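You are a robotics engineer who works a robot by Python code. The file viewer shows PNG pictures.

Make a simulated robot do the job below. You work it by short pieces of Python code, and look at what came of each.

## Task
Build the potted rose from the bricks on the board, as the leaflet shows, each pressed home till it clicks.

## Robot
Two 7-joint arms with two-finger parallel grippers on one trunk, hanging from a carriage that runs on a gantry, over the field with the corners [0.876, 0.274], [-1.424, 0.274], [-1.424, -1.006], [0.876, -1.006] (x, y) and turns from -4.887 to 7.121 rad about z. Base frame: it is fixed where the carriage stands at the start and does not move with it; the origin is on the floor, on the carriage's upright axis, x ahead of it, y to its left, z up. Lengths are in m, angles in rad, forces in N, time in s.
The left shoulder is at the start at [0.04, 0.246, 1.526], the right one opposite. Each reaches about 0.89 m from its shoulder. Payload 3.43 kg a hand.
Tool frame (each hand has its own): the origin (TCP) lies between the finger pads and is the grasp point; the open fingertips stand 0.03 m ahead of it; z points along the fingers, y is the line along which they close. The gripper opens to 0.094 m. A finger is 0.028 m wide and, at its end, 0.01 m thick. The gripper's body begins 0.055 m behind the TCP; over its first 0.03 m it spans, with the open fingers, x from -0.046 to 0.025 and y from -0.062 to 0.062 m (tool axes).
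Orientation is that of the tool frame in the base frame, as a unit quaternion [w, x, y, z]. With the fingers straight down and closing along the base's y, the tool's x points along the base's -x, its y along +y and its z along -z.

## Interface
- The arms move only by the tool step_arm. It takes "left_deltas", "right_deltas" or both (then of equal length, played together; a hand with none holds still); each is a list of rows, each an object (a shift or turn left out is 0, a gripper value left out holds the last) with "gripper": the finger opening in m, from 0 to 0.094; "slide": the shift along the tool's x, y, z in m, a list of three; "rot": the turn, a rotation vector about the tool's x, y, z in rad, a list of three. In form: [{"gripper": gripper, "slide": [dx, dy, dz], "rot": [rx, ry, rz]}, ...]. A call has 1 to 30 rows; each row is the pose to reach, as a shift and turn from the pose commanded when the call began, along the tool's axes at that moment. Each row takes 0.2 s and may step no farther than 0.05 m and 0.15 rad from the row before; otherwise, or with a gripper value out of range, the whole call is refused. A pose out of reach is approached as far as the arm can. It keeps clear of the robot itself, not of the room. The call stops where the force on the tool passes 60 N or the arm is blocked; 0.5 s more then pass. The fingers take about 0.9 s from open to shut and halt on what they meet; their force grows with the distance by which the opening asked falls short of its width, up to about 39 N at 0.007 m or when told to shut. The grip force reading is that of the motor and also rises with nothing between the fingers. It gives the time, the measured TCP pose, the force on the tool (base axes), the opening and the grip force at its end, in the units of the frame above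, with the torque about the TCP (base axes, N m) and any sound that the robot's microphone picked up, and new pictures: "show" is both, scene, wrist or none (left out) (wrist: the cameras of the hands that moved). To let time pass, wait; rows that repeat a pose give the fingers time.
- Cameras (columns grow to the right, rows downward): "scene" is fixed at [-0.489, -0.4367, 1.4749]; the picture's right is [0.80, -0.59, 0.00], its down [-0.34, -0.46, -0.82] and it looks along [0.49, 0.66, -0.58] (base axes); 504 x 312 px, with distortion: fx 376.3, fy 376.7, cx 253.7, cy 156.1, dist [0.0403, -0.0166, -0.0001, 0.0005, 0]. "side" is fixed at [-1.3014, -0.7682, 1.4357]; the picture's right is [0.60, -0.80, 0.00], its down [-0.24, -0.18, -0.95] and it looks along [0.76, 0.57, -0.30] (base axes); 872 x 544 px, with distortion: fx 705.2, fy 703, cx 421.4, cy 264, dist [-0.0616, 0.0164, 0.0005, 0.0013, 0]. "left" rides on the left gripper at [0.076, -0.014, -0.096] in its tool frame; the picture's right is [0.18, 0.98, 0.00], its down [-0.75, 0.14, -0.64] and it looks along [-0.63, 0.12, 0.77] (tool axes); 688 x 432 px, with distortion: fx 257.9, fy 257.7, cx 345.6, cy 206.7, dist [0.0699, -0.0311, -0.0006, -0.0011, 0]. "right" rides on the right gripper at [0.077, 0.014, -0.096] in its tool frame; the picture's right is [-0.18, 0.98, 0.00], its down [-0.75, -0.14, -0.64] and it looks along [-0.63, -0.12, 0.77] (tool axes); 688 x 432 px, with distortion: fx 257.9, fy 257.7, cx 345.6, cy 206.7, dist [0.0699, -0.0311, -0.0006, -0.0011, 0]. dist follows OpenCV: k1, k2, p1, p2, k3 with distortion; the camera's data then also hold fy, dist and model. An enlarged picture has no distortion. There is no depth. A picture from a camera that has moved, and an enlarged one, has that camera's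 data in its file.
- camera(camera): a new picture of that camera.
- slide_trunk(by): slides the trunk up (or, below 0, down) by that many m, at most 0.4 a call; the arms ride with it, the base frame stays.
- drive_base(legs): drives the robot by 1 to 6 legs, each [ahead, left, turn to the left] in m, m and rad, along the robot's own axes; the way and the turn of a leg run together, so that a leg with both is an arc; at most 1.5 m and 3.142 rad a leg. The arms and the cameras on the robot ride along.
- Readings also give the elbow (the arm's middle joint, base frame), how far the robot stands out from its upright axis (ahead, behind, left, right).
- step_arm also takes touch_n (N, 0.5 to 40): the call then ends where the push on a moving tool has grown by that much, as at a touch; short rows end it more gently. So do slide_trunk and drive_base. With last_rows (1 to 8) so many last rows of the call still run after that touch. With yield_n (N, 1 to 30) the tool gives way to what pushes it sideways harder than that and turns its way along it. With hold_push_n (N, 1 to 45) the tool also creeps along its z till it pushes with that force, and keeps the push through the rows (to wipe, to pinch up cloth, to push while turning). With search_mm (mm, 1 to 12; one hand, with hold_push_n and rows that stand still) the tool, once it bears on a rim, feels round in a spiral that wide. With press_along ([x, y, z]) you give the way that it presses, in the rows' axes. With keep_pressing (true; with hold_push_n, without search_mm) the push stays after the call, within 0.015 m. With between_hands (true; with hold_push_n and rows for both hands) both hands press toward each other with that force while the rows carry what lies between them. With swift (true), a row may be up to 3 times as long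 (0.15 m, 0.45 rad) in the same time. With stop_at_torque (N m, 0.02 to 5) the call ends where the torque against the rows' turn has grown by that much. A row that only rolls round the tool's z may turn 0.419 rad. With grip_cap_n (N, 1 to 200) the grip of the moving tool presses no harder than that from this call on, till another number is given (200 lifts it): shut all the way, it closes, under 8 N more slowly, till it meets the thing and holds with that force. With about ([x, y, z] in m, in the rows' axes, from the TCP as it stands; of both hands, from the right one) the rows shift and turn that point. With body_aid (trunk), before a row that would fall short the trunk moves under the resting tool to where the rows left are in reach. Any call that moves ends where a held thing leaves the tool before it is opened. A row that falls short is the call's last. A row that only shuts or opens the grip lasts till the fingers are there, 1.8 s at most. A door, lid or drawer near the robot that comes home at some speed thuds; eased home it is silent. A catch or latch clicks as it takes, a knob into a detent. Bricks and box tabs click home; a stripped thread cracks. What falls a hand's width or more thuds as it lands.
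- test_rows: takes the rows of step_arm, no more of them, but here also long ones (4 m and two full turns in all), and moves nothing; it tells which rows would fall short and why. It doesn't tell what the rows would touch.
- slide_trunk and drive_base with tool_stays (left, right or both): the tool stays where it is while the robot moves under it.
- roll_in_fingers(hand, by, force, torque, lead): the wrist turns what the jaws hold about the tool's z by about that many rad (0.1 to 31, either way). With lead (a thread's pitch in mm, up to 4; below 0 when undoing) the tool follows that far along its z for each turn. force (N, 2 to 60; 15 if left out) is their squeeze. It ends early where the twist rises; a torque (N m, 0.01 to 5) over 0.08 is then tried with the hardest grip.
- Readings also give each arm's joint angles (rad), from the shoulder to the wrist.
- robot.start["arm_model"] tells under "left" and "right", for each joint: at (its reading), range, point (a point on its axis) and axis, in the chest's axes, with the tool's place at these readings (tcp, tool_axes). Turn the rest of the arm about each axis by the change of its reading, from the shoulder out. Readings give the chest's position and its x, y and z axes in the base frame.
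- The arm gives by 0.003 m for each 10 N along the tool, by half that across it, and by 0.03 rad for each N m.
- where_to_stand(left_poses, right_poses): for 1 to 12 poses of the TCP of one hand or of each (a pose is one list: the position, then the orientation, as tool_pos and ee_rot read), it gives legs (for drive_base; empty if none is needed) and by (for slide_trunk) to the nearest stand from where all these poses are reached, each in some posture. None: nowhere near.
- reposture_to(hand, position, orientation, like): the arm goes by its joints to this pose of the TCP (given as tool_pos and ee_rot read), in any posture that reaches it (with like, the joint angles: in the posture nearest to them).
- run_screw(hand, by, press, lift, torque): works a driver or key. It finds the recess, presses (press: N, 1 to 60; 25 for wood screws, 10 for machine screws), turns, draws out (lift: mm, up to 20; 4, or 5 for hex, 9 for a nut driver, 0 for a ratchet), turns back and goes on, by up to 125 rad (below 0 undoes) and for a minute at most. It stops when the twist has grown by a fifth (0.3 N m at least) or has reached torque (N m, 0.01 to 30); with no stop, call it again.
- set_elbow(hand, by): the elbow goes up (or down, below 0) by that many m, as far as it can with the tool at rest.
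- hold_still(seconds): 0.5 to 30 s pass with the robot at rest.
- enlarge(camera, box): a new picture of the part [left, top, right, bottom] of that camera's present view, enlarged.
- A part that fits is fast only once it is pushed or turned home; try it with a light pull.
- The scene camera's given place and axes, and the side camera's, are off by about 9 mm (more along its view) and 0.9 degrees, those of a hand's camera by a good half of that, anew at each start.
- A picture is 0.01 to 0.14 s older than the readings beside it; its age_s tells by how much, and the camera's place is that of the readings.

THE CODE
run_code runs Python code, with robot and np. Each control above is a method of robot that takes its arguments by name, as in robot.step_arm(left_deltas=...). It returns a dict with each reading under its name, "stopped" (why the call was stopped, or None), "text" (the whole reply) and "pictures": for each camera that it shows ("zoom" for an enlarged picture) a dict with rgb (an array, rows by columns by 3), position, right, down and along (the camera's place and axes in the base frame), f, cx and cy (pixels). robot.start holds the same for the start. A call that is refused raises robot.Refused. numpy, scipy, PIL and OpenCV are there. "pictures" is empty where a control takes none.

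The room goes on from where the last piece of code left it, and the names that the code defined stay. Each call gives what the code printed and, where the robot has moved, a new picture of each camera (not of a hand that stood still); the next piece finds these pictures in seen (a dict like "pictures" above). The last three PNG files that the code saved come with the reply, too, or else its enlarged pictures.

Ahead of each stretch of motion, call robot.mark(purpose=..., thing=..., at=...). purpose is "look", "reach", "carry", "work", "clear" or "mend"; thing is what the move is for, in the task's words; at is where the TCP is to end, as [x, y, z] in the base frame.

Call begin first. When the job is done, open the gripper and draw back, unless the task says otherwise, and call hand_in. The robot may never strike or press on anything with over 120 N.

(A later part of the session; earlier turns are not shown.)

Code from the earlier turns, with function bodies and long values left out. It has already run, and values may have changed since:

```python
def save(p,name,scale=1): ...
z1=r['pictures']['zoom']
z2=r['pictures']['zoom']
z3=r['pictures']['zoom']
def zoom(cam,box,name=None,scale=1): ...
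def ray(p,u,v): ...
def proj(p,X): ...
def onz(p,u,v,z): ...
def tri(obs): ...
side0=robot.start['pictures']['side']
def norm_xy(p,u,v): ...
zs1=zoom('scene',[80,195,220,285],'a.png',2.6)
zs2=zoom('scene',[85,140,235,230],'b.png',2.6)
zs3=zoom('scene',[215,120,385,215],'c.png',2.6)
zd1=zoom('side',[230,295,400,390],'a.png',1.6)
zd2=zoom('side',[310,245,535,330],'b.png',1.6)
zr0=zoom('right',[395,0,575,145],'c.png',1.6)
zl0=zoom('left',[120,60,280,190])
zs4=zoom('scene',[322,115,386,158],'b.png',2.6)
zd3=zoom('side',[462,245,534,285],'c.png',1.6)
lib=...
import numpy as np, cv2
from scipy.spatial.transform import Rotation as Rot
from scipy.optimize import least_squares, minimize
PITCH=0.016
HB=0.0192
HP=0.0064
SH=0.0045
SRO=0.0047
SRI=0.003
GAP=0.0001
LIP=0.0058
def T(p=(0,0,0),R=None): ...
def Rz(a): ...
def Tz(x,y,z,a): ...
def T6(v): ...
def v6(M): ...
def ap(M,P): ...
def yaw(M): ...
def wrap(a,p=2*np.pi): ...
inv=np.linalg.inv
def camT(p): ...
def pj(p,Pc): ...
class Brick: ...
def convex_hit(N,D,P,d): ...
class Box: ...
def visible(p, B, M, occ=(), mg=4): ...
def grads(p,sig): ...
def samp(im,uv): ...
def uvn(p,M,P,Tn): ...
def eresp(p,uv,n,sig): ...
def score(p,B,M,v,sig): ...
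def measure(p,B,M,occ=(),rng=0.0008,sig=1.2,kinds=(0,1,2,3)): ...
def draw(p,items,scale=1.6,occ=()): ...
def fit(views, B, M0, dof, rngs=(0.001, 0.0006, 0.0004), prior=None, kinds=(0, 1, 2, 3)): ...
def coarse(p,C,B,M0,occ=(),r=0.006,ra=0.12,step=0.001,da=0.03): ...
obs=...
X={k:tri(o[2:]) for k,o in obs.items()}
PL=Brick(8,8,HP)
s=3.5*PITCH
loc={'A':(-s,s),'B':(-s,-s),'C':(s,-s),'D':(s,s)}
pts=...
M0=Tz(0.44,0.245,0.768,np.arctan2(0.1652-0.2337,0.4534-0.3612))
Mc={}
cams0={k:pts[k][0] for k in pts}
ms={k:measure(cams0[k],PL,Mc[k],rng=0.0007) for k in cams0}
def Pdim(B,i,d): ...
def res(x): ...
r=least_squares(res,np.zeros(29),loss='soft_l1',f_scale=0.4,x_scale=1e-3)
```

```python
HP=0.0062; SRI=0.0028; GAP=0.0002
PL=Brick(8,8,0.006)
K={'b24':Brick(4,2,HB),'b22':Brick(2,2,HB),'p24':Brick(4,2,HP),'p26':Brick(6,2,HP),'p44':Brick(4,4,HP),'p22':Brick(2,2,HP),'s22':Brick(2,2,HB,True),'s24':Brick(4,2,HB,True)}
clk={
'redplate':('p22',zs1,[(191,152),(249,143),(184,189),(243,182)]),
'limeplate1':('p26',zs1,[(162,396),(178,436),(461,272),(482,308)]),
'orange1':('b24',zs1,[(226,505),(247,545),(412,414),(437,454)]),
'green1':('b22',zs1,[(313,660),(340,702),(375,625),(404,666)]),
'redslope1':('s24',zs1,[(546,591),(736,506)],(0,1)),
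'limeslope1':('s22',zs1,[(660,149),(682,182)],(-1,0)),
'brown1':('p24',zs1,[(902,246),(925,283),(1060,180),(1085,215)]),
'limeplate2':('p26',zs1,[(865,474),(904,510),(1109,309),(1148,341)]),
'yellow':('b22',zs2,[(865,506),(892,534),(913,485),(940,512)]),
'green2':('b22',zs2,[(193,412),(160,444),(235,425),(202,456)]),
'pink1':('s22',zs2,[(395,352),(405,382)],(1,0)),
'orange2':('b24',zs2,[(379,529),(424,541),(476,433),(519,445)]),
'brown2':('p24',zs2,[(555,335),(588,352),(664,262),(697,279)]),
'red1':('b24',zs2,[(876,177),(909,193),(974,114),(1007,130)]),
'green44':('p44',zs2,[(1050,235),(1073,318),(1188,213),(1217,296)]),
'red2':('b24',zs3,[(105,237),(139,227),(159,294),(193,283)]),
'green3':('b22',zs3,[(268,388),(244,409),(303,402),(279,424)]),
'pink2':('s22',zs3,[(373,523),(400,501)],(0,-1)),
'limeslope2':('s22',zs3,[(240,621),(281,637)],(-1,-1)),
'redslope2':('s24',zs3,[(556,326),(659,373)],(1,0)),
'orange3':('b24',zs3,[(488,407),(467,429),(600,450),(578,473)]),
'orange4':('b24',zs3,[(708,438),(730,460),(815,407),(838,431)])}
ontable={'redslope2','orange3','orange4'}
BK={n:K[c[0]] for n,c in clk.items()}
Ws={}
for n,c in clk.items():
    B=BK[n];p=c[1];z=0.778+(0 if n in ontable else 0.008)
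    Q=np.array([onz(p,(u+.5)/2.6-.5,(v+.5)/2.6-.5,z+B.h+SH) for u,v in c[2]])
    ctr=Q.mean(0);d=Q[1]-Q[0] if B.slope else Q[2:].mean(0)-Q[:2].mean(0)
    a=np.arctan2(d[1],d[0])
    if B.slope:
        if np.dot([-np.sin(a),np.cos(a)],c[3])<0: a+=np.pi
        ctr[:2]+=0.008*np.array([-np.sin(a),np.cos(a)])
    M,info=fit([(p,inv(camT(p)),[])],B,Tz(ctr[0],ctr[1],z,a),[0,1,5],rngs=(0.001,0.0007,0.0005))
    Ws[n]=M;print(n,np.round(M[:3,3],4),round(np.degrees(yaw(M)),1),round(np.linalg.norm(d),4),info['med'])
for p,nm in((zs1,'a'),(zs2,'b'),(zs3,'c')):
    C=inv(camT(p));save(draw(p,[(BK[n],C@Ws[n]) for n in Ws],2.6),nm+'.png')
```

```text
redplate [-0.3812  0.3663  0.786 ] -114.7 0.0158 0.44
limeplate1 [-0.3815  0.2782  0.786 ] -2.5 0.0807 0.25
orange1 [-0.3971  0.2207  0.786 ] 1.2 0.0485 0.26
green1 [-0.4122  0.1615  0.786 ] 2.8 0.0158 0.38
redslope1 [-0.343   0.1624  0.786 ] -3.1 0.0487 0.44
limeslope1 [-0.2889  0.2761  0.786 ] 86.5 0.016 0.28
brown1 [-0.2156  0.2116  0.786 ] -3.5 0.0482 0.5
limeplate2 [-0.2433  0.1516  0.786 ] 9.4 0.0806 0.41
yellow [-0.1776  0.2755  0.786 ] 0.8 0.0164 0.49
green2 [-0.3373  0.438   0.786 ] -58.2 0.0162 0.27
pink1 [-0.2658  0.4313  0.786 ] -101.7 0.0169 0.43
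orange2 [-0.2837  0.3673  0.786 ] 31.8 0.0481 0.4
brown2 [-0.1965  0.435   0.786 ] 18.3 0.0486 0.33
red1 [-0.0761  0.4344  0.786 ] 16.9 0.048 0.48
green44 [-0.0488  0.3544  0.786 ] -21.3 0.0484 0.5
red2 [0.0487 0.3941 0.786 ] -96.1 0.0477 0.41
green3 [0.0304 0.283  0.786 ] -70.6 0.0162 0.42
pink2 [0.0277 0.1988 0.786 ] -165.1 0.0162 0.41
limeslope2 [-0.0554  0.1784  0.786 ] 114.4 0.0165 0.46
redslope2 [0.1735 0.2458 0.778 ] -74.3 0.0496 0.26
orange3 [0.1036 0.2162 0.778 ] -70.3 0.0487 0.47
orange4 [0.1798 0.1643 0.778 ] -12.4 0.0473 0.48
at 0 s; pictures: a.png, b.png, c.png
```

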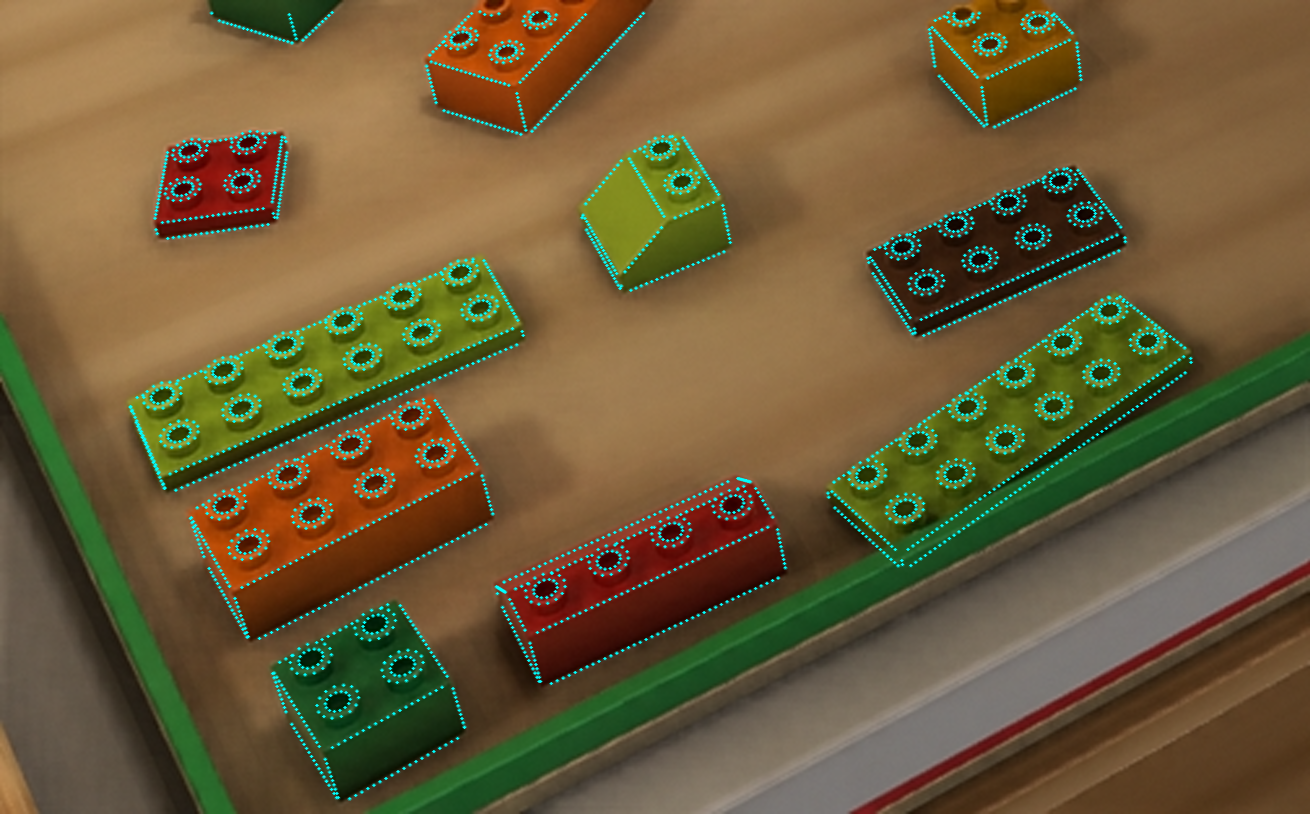

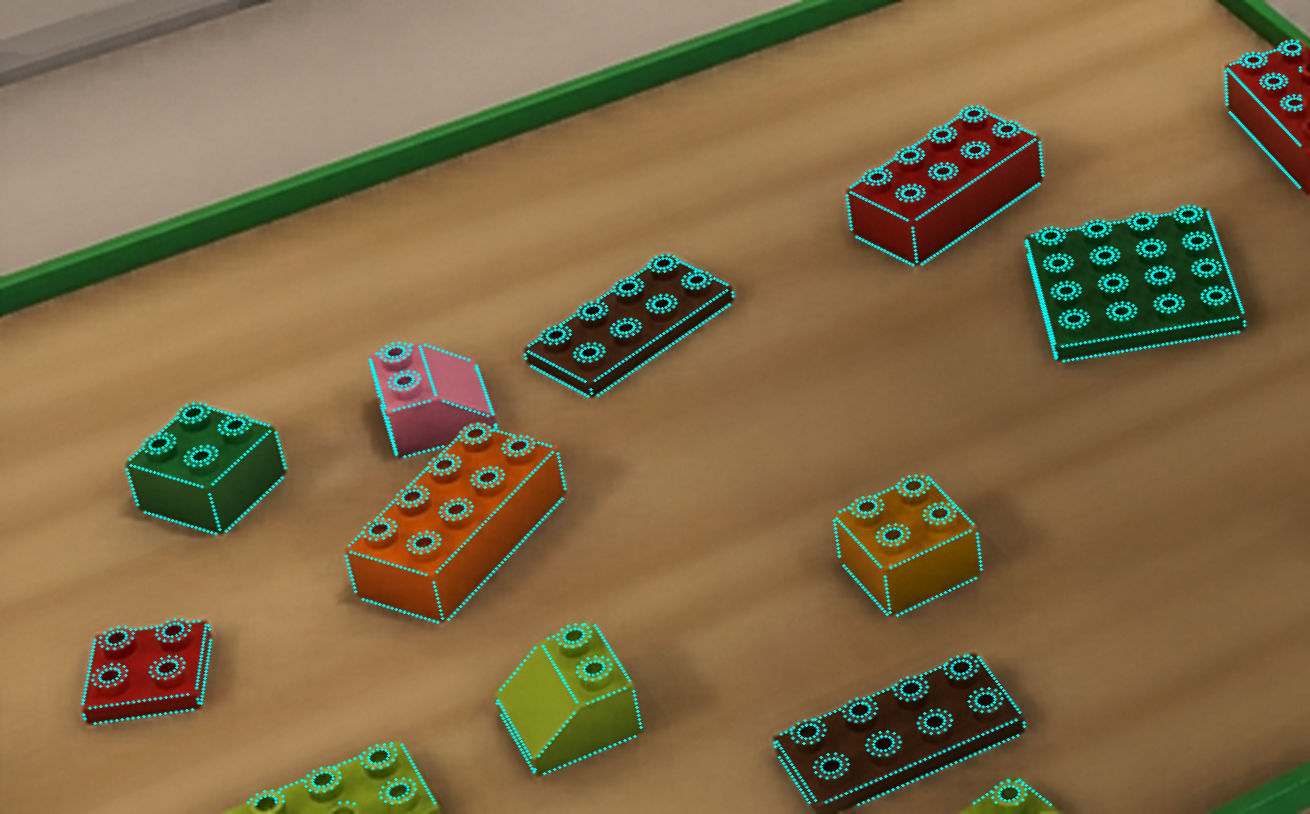

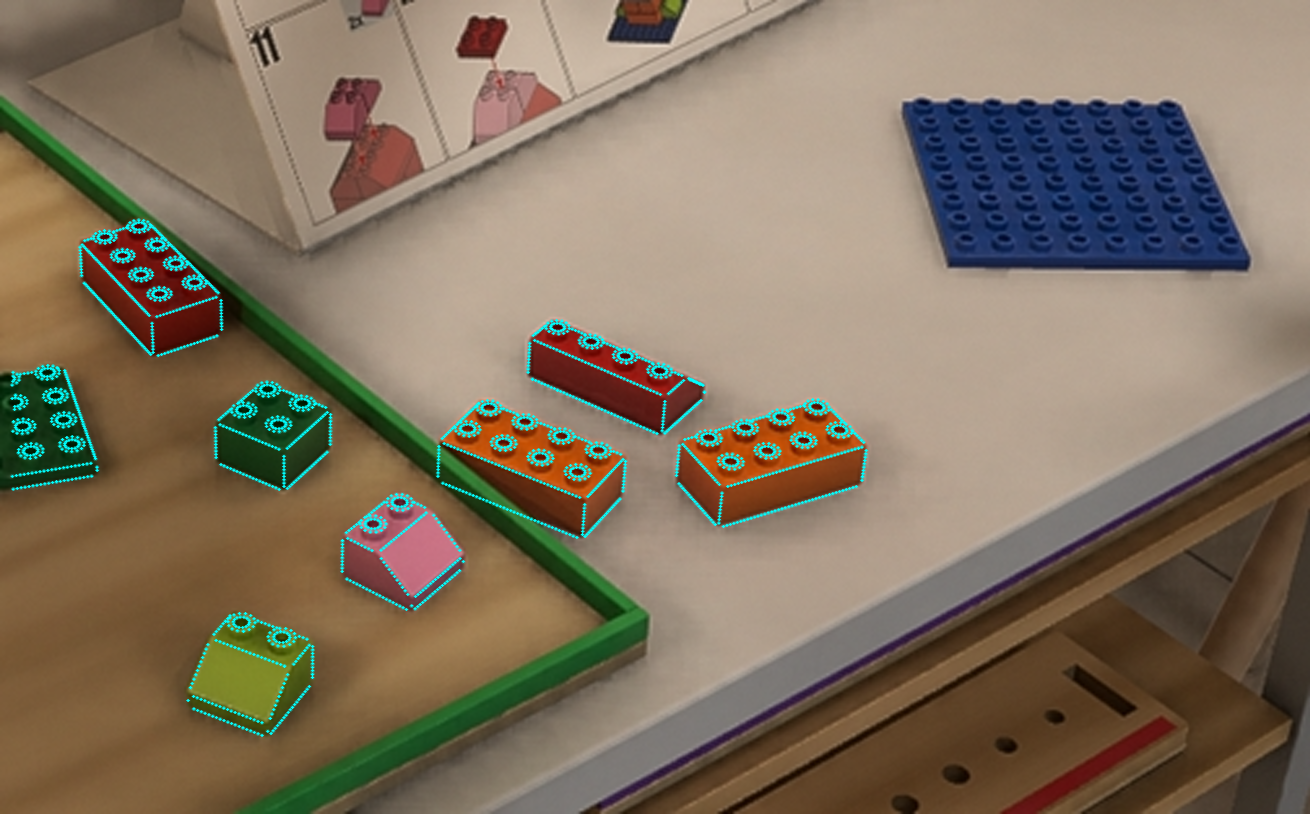

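```python
Ws['plate']=camT(zs4)@Mc['scene']; Ws['plate']=Tz(*Ws['plate'][:2,3],0.778,yaw(Ws['plate'])); BK['plate']=PL
sc=[(zd1,'redplate',[(199,413),(259,401),(217,435),(275,423)]),(zd1,'green1',[(698,597),(654,622),(748,614),(704,638)]),(zd1,'green2',[(163,248),(219,251),(145,271),(203,274)]),(zd1,'yellow',[(988,203),(950,220),(1030,216),(994,233)]),(zd2,'green3',[(563,447),(597,450),(550,461),(586,464)]),(zd2,'orange4',[(953,441),(1034,416),(981,451),(1062,425)])]
def res(x):
    r=[pj(p,ap(inv(camT(p)@T6(x)),Ws[n][:3,3]+[0,0,BK[n].h+SH]))-((np.mean(q,0)+.5)/1.6-.5) for p,n,q in sc]
    r.append((pj(zd3,ap(inv(camT(zd3)@T6(x))@Ws['plate'],PL.studs))-pj(zd3,ap(Mc['side'],PL.studs))).mean(0)/3)
    return np.r_[np.ravel(r),x[:3]/0.02,x[3:]/0.03]
r=least_squares(res,np.zeros(6));print(np.round(r.x,4),np.round(r.fun,1))
CC={'scene':np.zeros(6),'side':r.x,'left':np.zeros(6),'right':np.zeros(6)}
for k in('left','right'):
    CC[k]=v6(inv(camT(cams0[k]))@Ws['plate']@inv(Mc[k]))
views0=[('scene',zs1),('scene',zs2),('scene',zs3),('scene',zs4),('side',zd1),('side',zd2),('side',zd3),('left',zl0),('right',zr0)]
names=list(Ws);zt,zb=0.778,0.786
def Cw(k,p): return inv(camT(p)@T6(CC[k]))
for it,rng in enumerate((0.0015,0.0008,0.0005)):
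    MS=[]
    for k,p in views0:
        C=Cw(k,p)
        for n in names:
            if k in('left','right') and n!='plate': continue
            m=measure(p,BK[n],C@Ws[n],[(BK[o],C@Ws[o]) for o in names if o!=n and np.linalg.norm(Ws[o][:2,3]-Ws[n][:2,3])<0.1],rng,kinds=(0,1,2))
            if len(m[0])>20: MS.append((k,p,n,[a[::2] for a in m],camT(p)))
    x0=np.r_[np.concatenate([CC[k] for k in CC]),zt,zb,np.concatenate([[*Ws[n][:2,3],yaw(Ws[n])] for n in names])]
    def unpack(x):
        cc={k:x[6*i:6*i+6] for i,k in enumerate(CC)}
        return cc,{n:Tz(x[26+3*i],x[27+3*i],x[24] if n in ontable or n=='plate' else x[25],x[28+3*i]) for i,n in enumerate(names)}
    def res(x):
        cc,W=unpack(x);Tc={k:T6(v) for k,v in cc.items()}
        r=[((pj(p,ap(inv(c0@Tc[k])@W[n],BK[n].P[i]))-q)*nn).sum(1)*w for k,p,n,(i,q,nn,w),c0 in MS]
        for k in cc:
            s=1 if k in('scene','side') else .55
            r+=[cc[k][:3]/(0.006*s)*.4,cc[k][3:]/(0.01*s)*.4]
        return np.concatenate(r)
    r=least_squares(res,x0,loss='soft_l1',f_scale=0.5,x_scale='jac',max_nfev=25)
    CC,Ws=unpack(r.x);zt,zb=r.x[24:26];print(np.median(abs(r.fun)),zt,zb)
print({k:np.round(v,4) for k,v in CC.items()})
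for n in names: print(n,np.round(Ws[n][:3,3],4),round(np.degrees(yaw(Ws[n])),1))
C=Cw('side',zd1);save(draw(zd1,[(BK[n],C@Ws[n]) for n in Ws],1.6),'a.png')
```

```text
[-0.0105 -0.003  -0.0084 -0.0084  0.0123  0.0027] [-0.1 -0.  -0.3 -0.  -0.1  0.   0.9 -0.  -0.3  0.2 -0.1 -0.1 -0.  -0.
 -0.5 -0.2 -0.4 -0.3  0.4  0.1]
0.4171164943372729 0.7770942185099112 0.7848554774219785
0.38562629009573146 0.7774758299424245 0.7851878277380607
0.4021206338273405 0.777439487218576 0.7851983259570685
{'scene': array([ 0.0047,  0.0003,  0.004 ,  0.0002, -0.0037, -0.0066]), 'side': array([-0.0024,  0.0022,  0.0035, -0.0062,  0.0079, -0.0013]), 'left': array([-0.0023, -0.0029, -0.009 ,  0.0015, -0.0061, -0.0016]), 'right': array([ 0.0027,  0.0016,  0.001 ,  0.0029, -0.0044, -0.002 ])}
redplate [-0.3795  0.3615  0.7852] -114.1
limeplate1 [-0.3792  0.2744  0.7852] -2.0
orange1 [-0.3945  0.2171  0.7852] 1.6
green1 [-0.4092  0.1581  0.7852] 3.5
redslope1 [-0.3402  0.1594  0.7852] -2.9
limeslope1 [-0.2872  0.2731  0.7852] 87.2
brown1 [-0.2135  0.2097  0.7852] -3.0
limeplate2 [-0.2406  0.1499  0.7852] 10.0
yellow [-0.1762  0.2739  0.7852] 1.7
green2 [-0.3365  0.4333  0.7852] -57.7
pink1 [-0.2651  0.4273  0.7852] -100.0
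orange2 [-0.2826  0.364   0.7852] 32.2
brown2 [-0.1961  0.432   0.7852] 18.9
red1 [-0.0762  0.4326  0.7852] 17.3
green44 [-0.0482  0.3533  0.7852] -20.7
red2 [0.0491 0.394  0.7852] -96.1
green3 [0.0316 0.2829 0.7852] -69.5
pink2 [0.0304 0.1999 0.7852] -164.9
limeslope2 [-0.0528  0.1786  0.7852] 115.0
redslope2 [0.1746 0.247  0.7774] -73.8
orange3 [0.1052 0.2172 0.7774] -69.8
orange4 [0.1814 0.1656 0.7774] -12.1
plate [0.4353 0.2409 0.7774] -36.8
at 0 s; pictures: a.png
```

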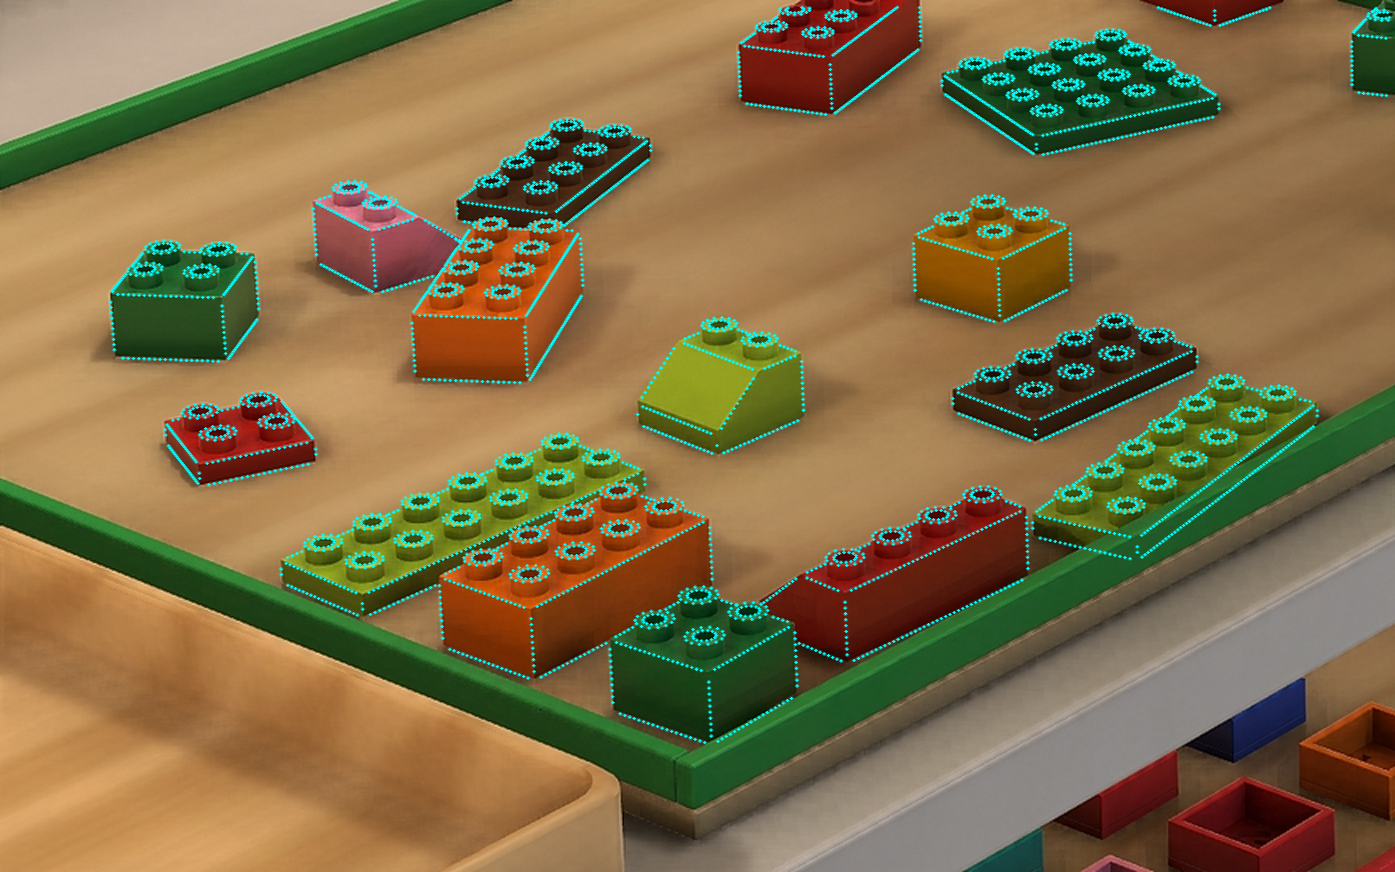

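```python
def fixp(k,p):
    M=camT(p)@T6(CC[k]);q=dict(p);q.update(position=M[:3,3],right=M[:3,0],down=M[:3,1],along=M[:3,2]);return q
S=lambda p:fixp('scene',p);D_=lambda p:fixp('side',p)
sc0=robot.start['pictures']['scene']
print('rim near right outer top',tri([(S(zs3),648/2.6,617/2.6),(D_(zd2),965/1.6,539/1.6)]))
print('rim near right inner top',tri([(S(zs3),607/2.6,619/2.6),(D_(zd2),920/1.6,538/1.6)]))
zr=0.797
print('near left outer',onz(D_(zd1),693/1.6,768/1.6,zr),'inner',onz(D_(zd1),690/1.6,749/1.6,zr),'bottom',onz(D_(zd1),695/1.6,838/1.6,zt))
print('far right outer',onz(D_(zd2),150/1.6,323/1.6,zr),'far left',onz(S(z3),26,109,zr))
print('leaflet TL',tri([(S(z1),114,78),(D_(z2),187,97)]),'BL',tri([(S(z1),191,293),(D_(z2),382,513)]),'BR',tri([(S(z1),383,200),(D_(z2),677,359)]))
print('table front',onz(D_(side0),644,222,zt),onz(D_(side0),80,525,zt),'wall',onz(D_(side0),200,315,zt),onz(D_(side0),340,257,zt))
for y in (0.45,0.5,0.55,0.6):
    out=[]
    for u,v in((0,85),(403,62)):
        o,d=ray(D_(side0),u,v);out.append(np.round(o+d*(y-o[1])/d[1],3))
    print(y,out)
def rect(M,a,b,c=(0,0)): return ap(M,np.array([[-a,-b,0],[a,-b,0],[a,b,0],[-a,b,0]])+[c[0],c[1],0])[:,:2]
```

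```text
rim near right outer top (array([0.07660757, 0.11859314, 0.79606688]), [0.0001, 0.0001])
rim near right inner top (array([0.06338333, 0.12862322, 0.79695261]), [0.0027, 0.0027])
near left outer [-0.45107278  0.11971732  0.797     ] inner [-0.44468785  0.12706156  0.797     ] bottom [-0.44971528  0.12160079  0.77743949]
far right outer [0.0770555  0.56511078 0.797     ] far left [-0.44746759  0.56958174  0.797     ]
leaflet TL (array([0.11588678, 0.54745869, 1.04236588]), [0.0003, 0.0003]) BL (array([0.13494761, 0.40087215, 0.77685496]), [0.0003, 0.0003]) BR (array([0.54058892, 0.43255365, 0.78189035]), [0.0005, 0.0005])
table front [1.22199555 0.0762506  0.77743949] [-0.93560918  0.10519309  0.77743949] wall [-0.34057548  0.62438221  0.77743949] [0.21919815 0.67508991 0.77743949]
0.45 [array([-0.794,  0.45 ,  1.363]), array([0.251, 0.45 , 1.366])]
0.5 [array([-0.773,  0.5  ,  1.36 ]), array([0.315, 0.5  , 1.363])]
0.55 [array([-0.752,  0.55 ,  1.358]), array([0.379, 0.55 , 1.361])]
0.6 [array([-0.731,  0.6  ,  1.355]), array([0.443, 0.6  , 1.358])]
at 0 s; pictures: none, as the robot has not moved
```

```python
AM=robot.start['arm_model']
def fk(h,q):
    m=AM[h];M=np.eye(4);pts_=[]
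    for i in range(7):
        a=np.array(m['axis'][i]);p=np.array(m['point'][i]);R=Rot.from_rotvec(a/np.linalg.norm(a)*(q[i]-m['at'][i])).as_matrix()
        pts_.append(ap(M,p));M=M@T(p-R@p,R)
    return M@T(m['tcp'],np.array(m['tool_axes']).T),np.array(pts_)
def down(x,y,z,a):  # a: world heading of the tool's x (camera side)
    return T((x,y,z),Rz(a)@np.diag([1,-1,-1.]))
def ik(h,Tc,q0,free7=True):
    rg=np.array(AM[h]['range']).copy()
    if free7: rg[6]=[-9,9]
    def res(q):
        M,_=fk(h,q);return np.r_[(M[:3,3]-Tc[:3,3])*30,Rot.from_matrix(M[:3,:3].T@Tc[:3,:3]).as_rotvec()*10,0.05*q[4],0.02*(q[1]-0.2)]
    r=least_squares(res,np.clip(q0,rg[:,0]+.01,rg[:,1]-.01),bounds=(rg[:,0],rg[:,1]));return r.x,np.linalg.norm(r.fun[:6])
for hd,sh in((60,(0.0,-0.03,1.33)),(60,(0.02,-0.06,1.30)),(70,(0.02,-0.03,1.34))):
    a=np.radians(hd);c=np.array(sh)-Rz(a)@[0.04,0.2462,0];Ch=Tz(*c,a);print(hd,np.round(c,3))
    for n,z in(('plate',0.82),('plate',1.02),('limeslope2',0.82),('pink2',0.95),('green1',0.82),('green2',0.82),('redplate',0.815)):
        q,e=ik('left',inv(Ch)@down(*Ws[n][:2,3],z,-np.pi/2),AM['left']['at']);_,P=fk('left',q)
        print('  ',n,z,np.round(q,2),round(e,3),np.round(ap(Ch,P[3]),2))
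```

```text
60 [ 0.193 -0.188  1.33 ]
   plate 0.82 [ 0.33 -0.17 -0.46  1.25 -0.   -1.62  1.02] 0.0 [0.13 0.05 1.02]
   plate 1.02 [ 0.43 -0.22 -0.44  1.59 -0.   -2.01  1.01] 0.987 [0.16 0.07 1.04]
   limeslope2 0.82 [-0.41 -0.36  0.69  2.16  0.02 -1.62 -0.26] 0.0 [ 0.03 -0.17  1.02]
   pink2 0.95 [-0.39 -0.16  0.36  2.44  0.   -2.01  0.13] 0.16 [-0.01 -0.14  1.01]
   green1 0.82 [-0.02  0.17  1.66  1.51 -0.   -1.68 -1.14] 0.0 [-0.08  0.01  1.  ]
   green2 0.82 [ 0.27  0.53  1.08  0.91  0.   -1.5  -0.63] 0.0 [-0.13  0.14  1.07]
   redplate 0.815 [ 0.14  0.46  1.26  1.07  0.   -1.55 -0.77] 0.0 [-0.13  0.1   1.04]
60 [ 0.213 -0.218  1.3  ]
   plate 0.82 [ 0.34 -0.15 -0.4   1.33  0.   -1.7   0.94] 0.0 [0.14 0.03 0.99]
   plate 1.02 [ 0.46 -0.2  -0.37  1.6  -0.   -2.01  0.94] 1.573 [0.17 0.05 1.02]
   limeslope2 0.82 [-0.31 -0.3   0.76  2.17  0.02 -1.74 -0.31] 0.0 [ 0.05 -0.17  0.98]
   pink2 0.95 [-0.32 -0.16  0.46  2.43 -0.   -2.01  0.04] 0.934 [ 0.02 -0.15  0.97]
   green1 0.82 [-0.01  0.27  1.63  1.47  0.   -1.74 -1.1 ] 0.0 [-0.09 -0.01  0.98]
   green2 0.82 [ 0.36  0.66  1.03  0.75  0.   -1.49 -0.63] 0.0 [-0.13  0.14  1.07]
   redplate 0.815 [ 0.2   0.58  1.22  0.95  0.   -1.56 -0.76] 0.0 [-0.13  0.1   1.04]
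70 [ 0.238 -0.152  1.34 ]
   plate 0.82 [ 0.25 -0.19 -0.62  1.3  -0.   -1.61  0.99] 0.0 [0.13 0.04 1.03]
   plate 1.02 [ 0.34 -0.24 -0.6   1.66 -0.   -2.01  0.99] 0.987 [0.16 0.06 1.04]
   limeslope2 0.82 [-0.42 -0.32  0.61  2.12  0.02 -1.6  -0.35] 0.0 [ 0.07 -0.16  1.03]
   pink2 0.95 [-0.41 -0.1   0.26  2.42  0.03 -2.    0.04] 0.0 [ 0.01 -0.14  1.02]
   green1 0.82 [ 0.01  0.22  1.51  1.41 -0.   -1.64 -1.16] 0.0 [-0.08  0.01  1.02]
   green2 0.82 [ 0.39  0.54  0.9   0.78  0.   -1.43 -0.66] 0.0 [-0.12  0.15  1.09]
   redplate 0.815 [ 0.25  0.49  1.08  0.94  0.   -1.49 -0.8 ] 0.0 [-0.12  0.11  1.07]
at 0 s; pictures: none, as the robot has not moved
```

```python
def toolT(r,h='left'):
    q=r[h+'_ee_rot'];return T(r[h+'_tool_pos'],Rot.from_quat([q[1],q[2],q[3],q[0]]).as_matrix())
T0=toolT(robot.start)
print(np.round(inv(T0)@camT(zl0),4))
print(robot.start['left_tool_pos'],robot.start['left_ee_rot'])
zf1=zoom('left',[150,130,300,275]);zf2=zoom('left',[385,160,535,300])
def fingerpts(p,Tt,w,k='left',sc=2):
    im=cv2.resize(p['rgb'],None,fx=sc,fy=sc,interpolation=cv2.INTER_CUBIC)
    im=(255*(im/255.)**0.7).astype('u1')
    C=Cw(k,p)@Tt
    for s in(-1,1):
        for P in ([(0.014,s*w/2,0.0),(0.014,s*w/2,0.03),(-0.014,s*w/2,0.03),(-0.014,s*w/2,0.0)],[(0.014,s*w/2,0.03),(0.014,s*(w/2+0.01),0.03),(0.014,s*(w/2+0.01),0.0)]):
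            cv2.polylines(im,[np.int32(pj(p,ap(C,P))*sc)],False,(0,255,255),1,cv2.LINE_AA)
    return im
save(fingerpts(zf1,T0,0.0937),'a.png');save(fingerpts(zf2,T0,0.0937),'b.png')
zf3=zoom('side',[515,150,590,205],'c.png',1.4)
```

```text
[[ 1.822e-01 -7.548e-01 -6.301e-01  7.580e-02]
 [ 9.833e-01  1.395e-01  1.173e-01 -1.330e-02]
 [-7.000e-04 -6.409e-01  7.676e-01 -9.670e-02]
 [ 0.000e+00  0.000e+00  0.000e+00  1.000e+00]]
[0.3062, 0.4486, 1.0571] [0.0, -0.001, 1.0, 0.0]
at 0 s; pictures: a.png, b.png, c.png
```

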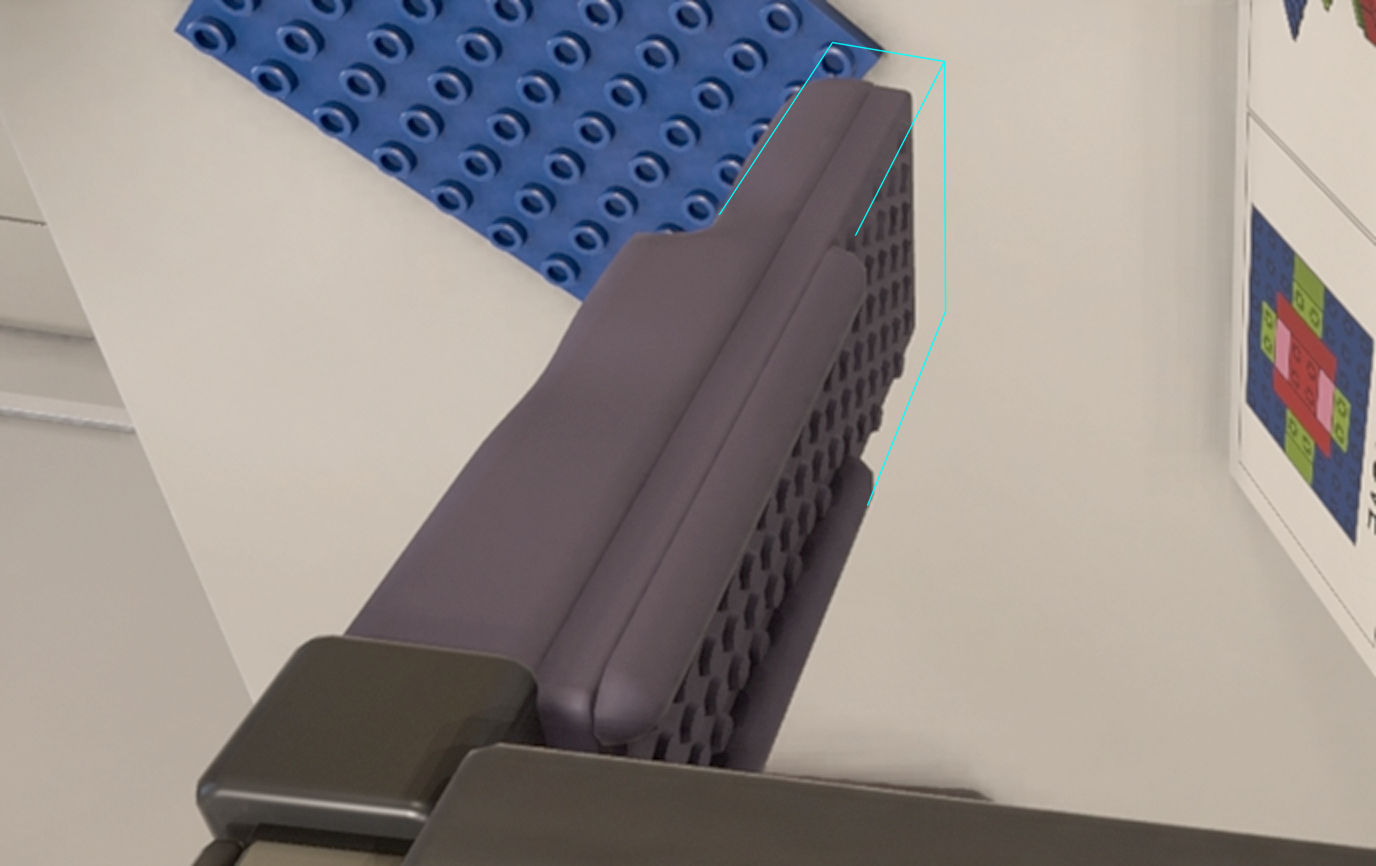

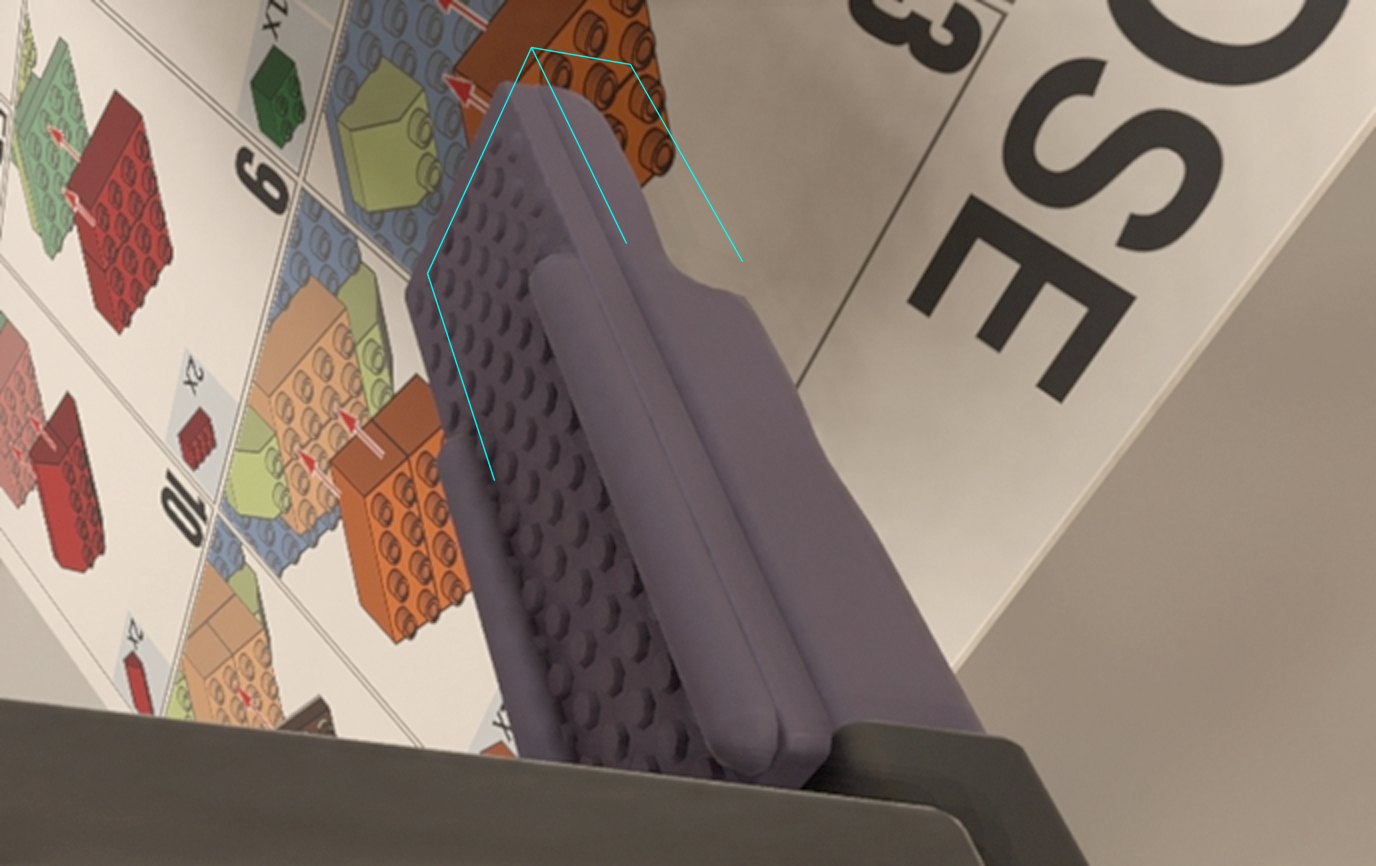

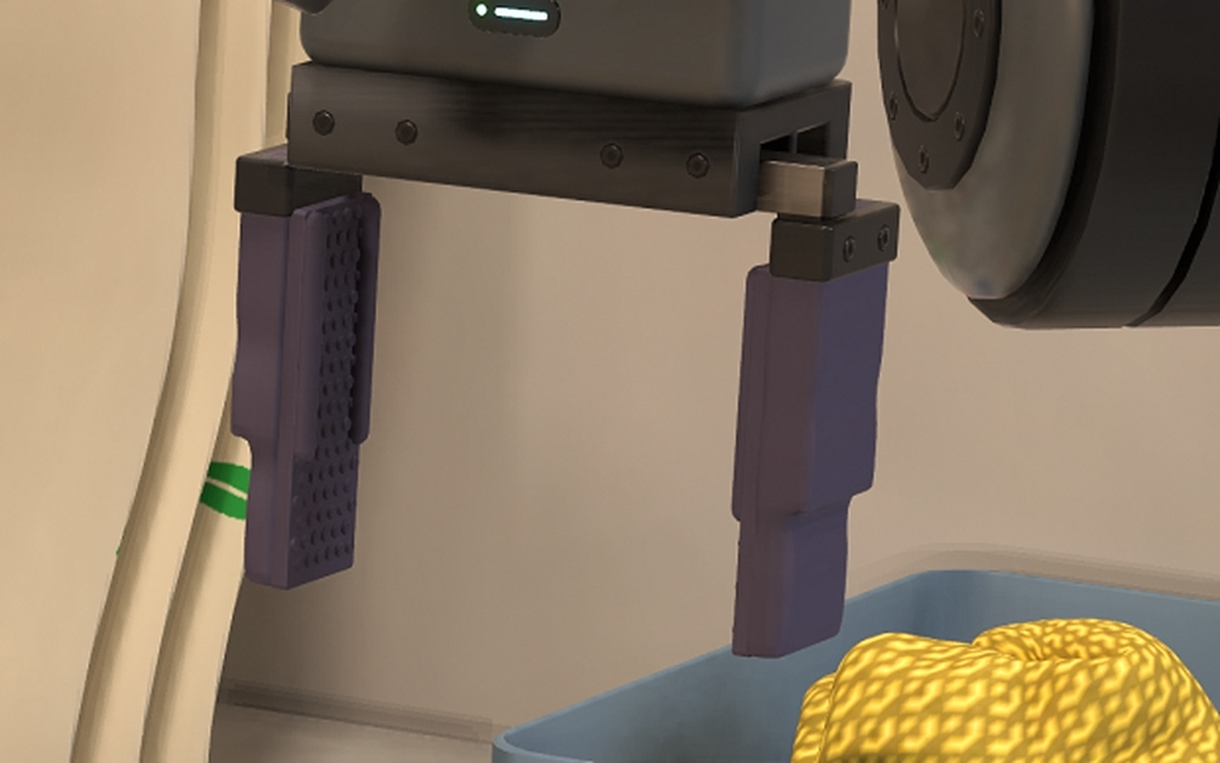

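```python
lib2=r'''
last=robot.start
def brief(r,h='left'):
    t=toolT(r,h);print(h,'t%.1f'%r['time'],np.round(t[:3,3],4),'a%.1f'%np.degrees(yaw(t)),'tilt',np.round(t[:2,2],4),'F',r[h+'_wrist_force'],'Tq',r[h+'_ft_torque'],'w',r[h+'_grip_width'],r[h+'_gripper_force'],'q',r[h+'_joint angles'],'stop:',r['stopped'])
    known=('time','left_','right_','trunk travel','robot x','stands out','chest ')
    for l in r['text'].split('\n'):
        if l.strip() and not l.startswith(known): print('   >',l)
def mkrows(Ts,grips=None,h='left'):
    I=inv(toolT(last,h));rows=[]
    for i,M in enumerate(Ts):
        d=v6(I@M);row={'slide':[float(x) for x in d[:3]],'rot':[float(x) for x in d[3:]]}
        if grips is not None and grips[i] is not None: row['gripper']=float(grips[i])
        rows.append(row)
    return rows
def run(Ts,grips=None,h='left',quiet=False,**kw):
    global last
    n=len(Ts);parts=1 if n<=30 else (n+29)//30;k=-(-n//parts)
    for i in range(0,n,k):
        last=robot.step_arm(**{h+'_deltas':mkrows(Ts[i:i+k],None if grips is None else grips[i:i+k],h)},**kw)
        if last['stopped']: break
    if not quiet or last['stopped']: brief(last,h)
    return last
def rounded(W,r):
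    W=[np.array(w,float) for w in W];W=[W[0]]+[b for a,b in zip(W,W[1:]) if np.linalg.norm(a-b)>1e-5]
    if len(W)==1: return np.array([W[0],W[0]+[0,0,1e-6]])
    out=[W[0]]
    for i in range(1,len(W)-1):
        a,b,c=W[i-1:i+2];la=np.linalg.norm(a-b);lc=np.linalg.norm(c-b)
        p=b+(a-b)/la*min(r,la*(0.7 if i==1 else 0.5));q=b+(c-b)/lc*min(r,lc*(0.7 if i==len(W)-2 else 0.5))
        out+=[(1-t)**2*p+2*t*(1-t)*b+t*t*q for t in np.linspace(0,1,12)]
    return np.array(out+[W[-1]])
def path(A,B,via=(),dyaw=None,r=0.06,vmax=0.046,s0=0.0,s1=0.0,v0=0.008,v1=0.006):
    P=rounded([A[:3,3],*via,B[:3,3]],r);s=np.r_[0,np.cumsum(np.linalg.norm(np.diff(P,axis=0),axis=1))];L=s[-1]
    u=np.linspace(0,L,600);Q=np.stack([np.interp(u,s,P[:,k]) for k in range(3)],1)
    if dyaw is None: dyaw=wrap(yaw(B)-yaw(A))
    w=np.clip((u-s0)/max(L-s0-s1,1e-9),0,1);w=np.cumsum(np.clip(np.minimum(w,1-w)*8,0,1));w/=w[-1]
    rest=Rot.from_matrix((Rz(dyaw)@A[:3,:3]).T@B[:3,:3]).as_rotvec()
    v=np.minimum(vmax,np.sqrt(np.minimum(v0**2+0.024*u,v1**2+0.018*(L-u))))
    c=np.r_[0,np.cumsum(np.maximum(np.diff(u)/v[1:],np.diff(w)*(abs(dyaw)+np.linalg.norm(rest))/0.142))]
    N=max(1,int(np.ceil(c[-1])));out=[]
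    for t in np.arange(1,N+1)/N*c[-1]:
        ww=np.interp(t,c,w);out.append(T([np.interp(t,c,Q[:,k]) for k in range(3)],Rz(dyaw*ww)@A[:3,:3]@Rot.from_rotvec(rest*ww).as_matrix()))
    return out
def cur(h='left'): return toolT(last,h)
'''
open('lib2.py','w').write(lib2);exec(lib2)
HD=np.radians(65)
L1=path(cur(),down(0.211,0.373,1.057,np.radians(205)-HD))
R1=path(cur('right'),down(0.30,-0.30,1.09,np.radians(205)))
n=max(len(L1),len(R1));L1+=[L1[-1]]*(n-len(L1));R1+=[R1[-1]]*(n-len(R1))
lr=mkrows(L1,[0.046]*n);rr=mkrows(R1,None,'right')
print(robot.test_rows(left_deltas=lr,right_deltas=rr)['text'])
```

```text
right hand would fall short: row 6, 7, 8, 9, 10, 11, 12 (row 6: the arm would meet the robot's body; short by 0.033 m and 0.035 rad; another posture of the arm reaches the last pose; with body_aid the robot looks for a place from which the rows are in reach)
at 0 s; pictures: scene, side
```

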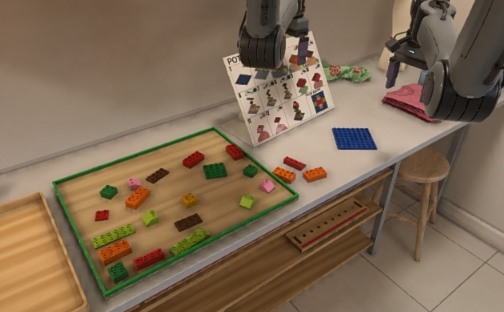

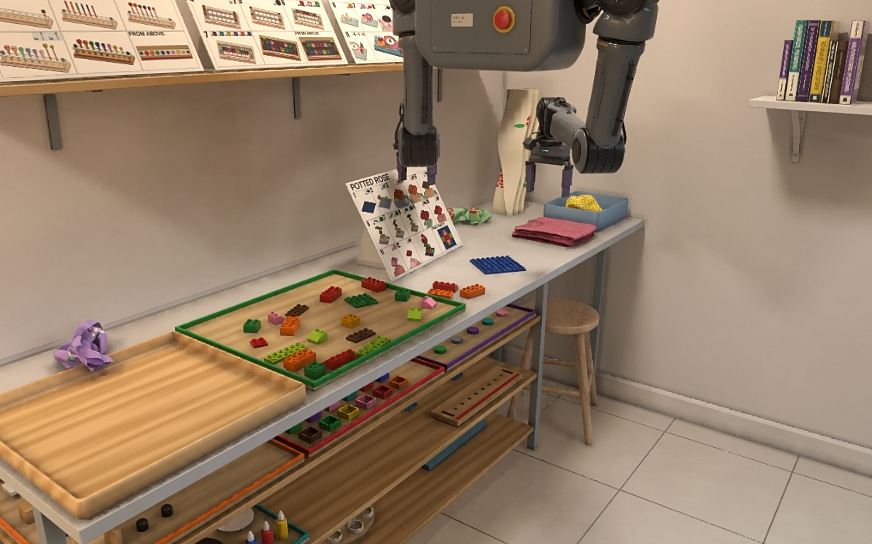

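```python
for tgt in ((0.42,-0.28,1.09),(0.38,-0.25,1.12),(0.45,-0.20,1.09),(0.36,-0.33,1.13)):
    R1=path(cur('right'),down(*tgt,np.radians(180)))
    print(tgt,robot.test_rows(right_deltas=mkrows(R1,None,'right'))['text'])
for hd,sh in((65,(-0.01,-0.03,1.37)),(55,(0.0,-0.05,1.36))):
    a=np.radians(hd);c=np.array(sh)-Rz(a)@[0.04,0.2462,0];X_=T((0,0,1.526))@inv(Tz(*c,a))
    for seq in ([('limeslope2',0.82),('limeslope2',0.9),('plate',0.9),('plate',0.82),('plate',0.9),('limeslope1',0.9),('limeslope1',0.82)],[('green2',0.82),('green2',0.9),('plate',0.95),('plate',1.0),('green1',0.9),('green1',0.82),('orange4',0.9),('orange4',0.81)]):
        Ts=[X_@down(*Ws[n][:2,3],z,np.radians(250)) for n,z in seq]
        print(hd,robot.test_rows(left_deltas=mkrows(Ts))['text'])
```

```text
(0.42, -0.28, 1.09) right hand would fall short: row 7, 8, 9, 10, 11 (row 7: the arm would meet the robot's body; short by 0.045 m and 0.0 rad; another posture of the arm reaches the last pose; with body_aid the robot looks for a place from which the rows are in reach)
(0.38, -0.25, 1.12) right hand would fall short: row 7, 8, 9, 10, 11 (row 7: the arm would meet the robot's body; short by 0.041 m and 0.0 rad; another posture of the arm reaches the last pose; with body_aid the robot looks for a place from which the rows are in reach)
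(0.45, -0.2, 1.09) right hand would fall short: row 7, 9, 10 (row 7: the arm would meet the robot's body; short by 0.01 m and 0.0 rad; another posture of the arm reaches the last pose; with body_aid the robot looks for a place from which the rows are in reach)
(0.36, -0.33, 1.13) right hand would fall short: row 7, 8, 9, 10, 11, 12, 13 (row 7: the arm would meet the robot's body; short by 0.04 m and 0.0 rad; another posture of the arm reaches the last pose; with body_aid the robot looks for a place from which the rows are in reach)
65 left hand would fall short: row 3, 4, 5, 6, 7 (row 3: the arm would meet the robot's body; short by 0.444 m and 0.0 rad; another posture of the arm reaches the last pose; with body_aid the robot looks for a place from which the rows are in reach)
65 left hand would fall short: row 3, 4, 5 (row 3: the arm would meet the robot's body; short by 0.511 m and 0.0 rad; another posture of the arm reaches the last pose; with body_aid the robot looks for a place from which the rows are in reach)
55 left hand would fall short: row 3, 4, 5, 6 (row 3: the arm would meet the robot's body; short by 0.464 m and 0.0 rad; another posture of the arm reaches the last pose; with body_aid the robot looks for a place from which the rows are in reach)
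55 left hand would fall short: row 3, 4, 5, 7 (row 3: the arm would meet the robot's body; short by 0.511 m and 0.0 rad; another posture of the arm reaches the last pose; with body_aid the robot looks for a place from which the rows are in reach)
at 0 s; pictures: scene, side
```

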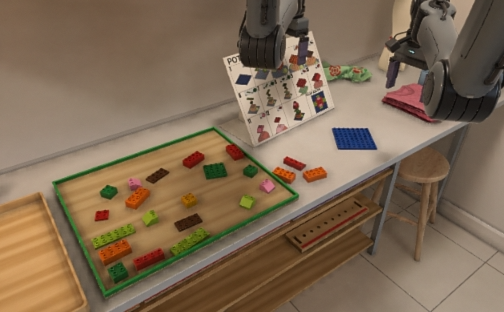

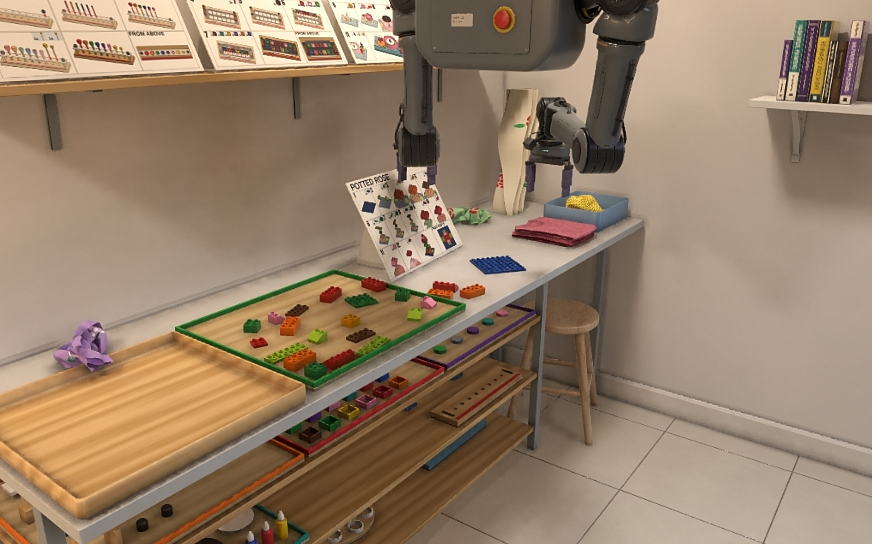

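```python
def tr(Ts,h='left'): return robot.test_rows(**{h+'_deltas':mkrows(Ts,None,h)})['text']
for via,tgt in (([(0.56,-0.08,1.09)],(0.50,-0.30,1.09)),([(0.56,-0.08,1.09),(0.5,-0.45,1.09)],(0.3,-0.5,1.09)),([],(0.52,-0.22,1.09)),([],(0.47,-0.15,1.09))):
    R1=path(cur('right'),down(*tgt,np.radians(180)),via,r=0.15)
    print(tgt,len(R1),tr(R1,'right'))
for seq in ([(0.45,0.4,1.057),(0.5,0.2,1.1)],[(0.211,0.373,1.057),(0.35,0.25,1.057)],[(0.211,0.373,1.057),(0.4,0.4,1.057),(0.5,0.25,1.057)],[(0.2,0.7,1.057),(0.0,0.7,1.057),(0.4,0.45,1.057),(0.5,0.25,1.057)]):
    print(seq,tr([down(*p,np.pi) for p in seq]))
print(robot.where_to_stand(left_poses=[[*Ws[n][:2,3],z,0,0.707,-0.707,0] for n,z in (('plate',0.82),('plate',1.0),('green1',0.82),('green2',0.82),('redplate',0.82),('pink2',0.82),('orange4',0.81))])['text'])
```

```text
(0.5, -0.3, 1.09) 13 right hand would fall short: row 9, 10, 11, 12, 13 (row 9: the arm would meet the robot's body; short by 0.032 m and 0.0 rad; another posture of the arm reaches the last pose; with body_aid the robot looks for a place from which the rows are in reach)
(0.3, -0.5, 1.09) 20 right hand would fall short: row 9, 11, 12, 13, 14, 15, 16, 17, 18, 19, 20 (row 9: the arm would meet the robot's body; short by 0.044 m and 0.0 rad; another posture of the arm reaches the last pose; with body_aid the robot looks for a place from which the rows are in reach)
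(0.52, -0.22, 1.09) 11 right hand would fall short: row 8 (row 8: the arm would meet the robot's body; short by 0.01 m and 0.0 rad; another posture of the arm reaches the last pose; with body_aid the robot looks for a place from which the rows are in reach)
(0.47, -0.15, 1.09) 9 right hand would fall short: row 8 (row 8: the arm would meet the robot's body; short by 0.008 m and 0.0 rad; another posture of the arm reaches the last pose; with body_aid the robot looks for a place from which the rows are in reach)
[(0.45, 0.4, 1.057), (0.5, 0.2, 1.1)] left hand would fall short: row 2 (row 2: the arm would meet the robot's body; short by 0.179 m and 0.0 rad; another posture of the arm reaches the last pose; with body_aid the robot looks for a place from which the rows are in reach)
[(0.211, 0.373, 1.057), (0.35, 0.25, 1.057)] left hand would fall short: row 2 (row 2: the arm would meet the robot's body; short by 0.12 m and 0.0 rad; another posture of the arm reaches the last pose; with body_aid the robot looks for a place from which the rows are in reach)
[(0.211, 0.373, 1.057), (0.4, 0.4, 1.057), (0.5, 0.25, 1.057)] left hand would fall short: row 3 (row 3: the arm would meet the robot's body; short by 0.154 m and 0.0 rad; another posture of the arm reaches the last pose; with body_aid the robot looks for a place from which the rows are in reach)
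[(0.2, 0.7, 1.057), (0.0, 0.7, 1.057), (0.4, 0.45, 1.057), (0.5, 0.25, 1.057)] left hand would fall short: row 4 (row 4: the arm would meet the robot's body; short by 0.146 m and 0.0 rad; another posture of the arm reaches the last pose; with body_aid the robot looks for a place from which the rows are in reach)
legs: []
by: -0.2
at 0 s; pictures: scene, side
```

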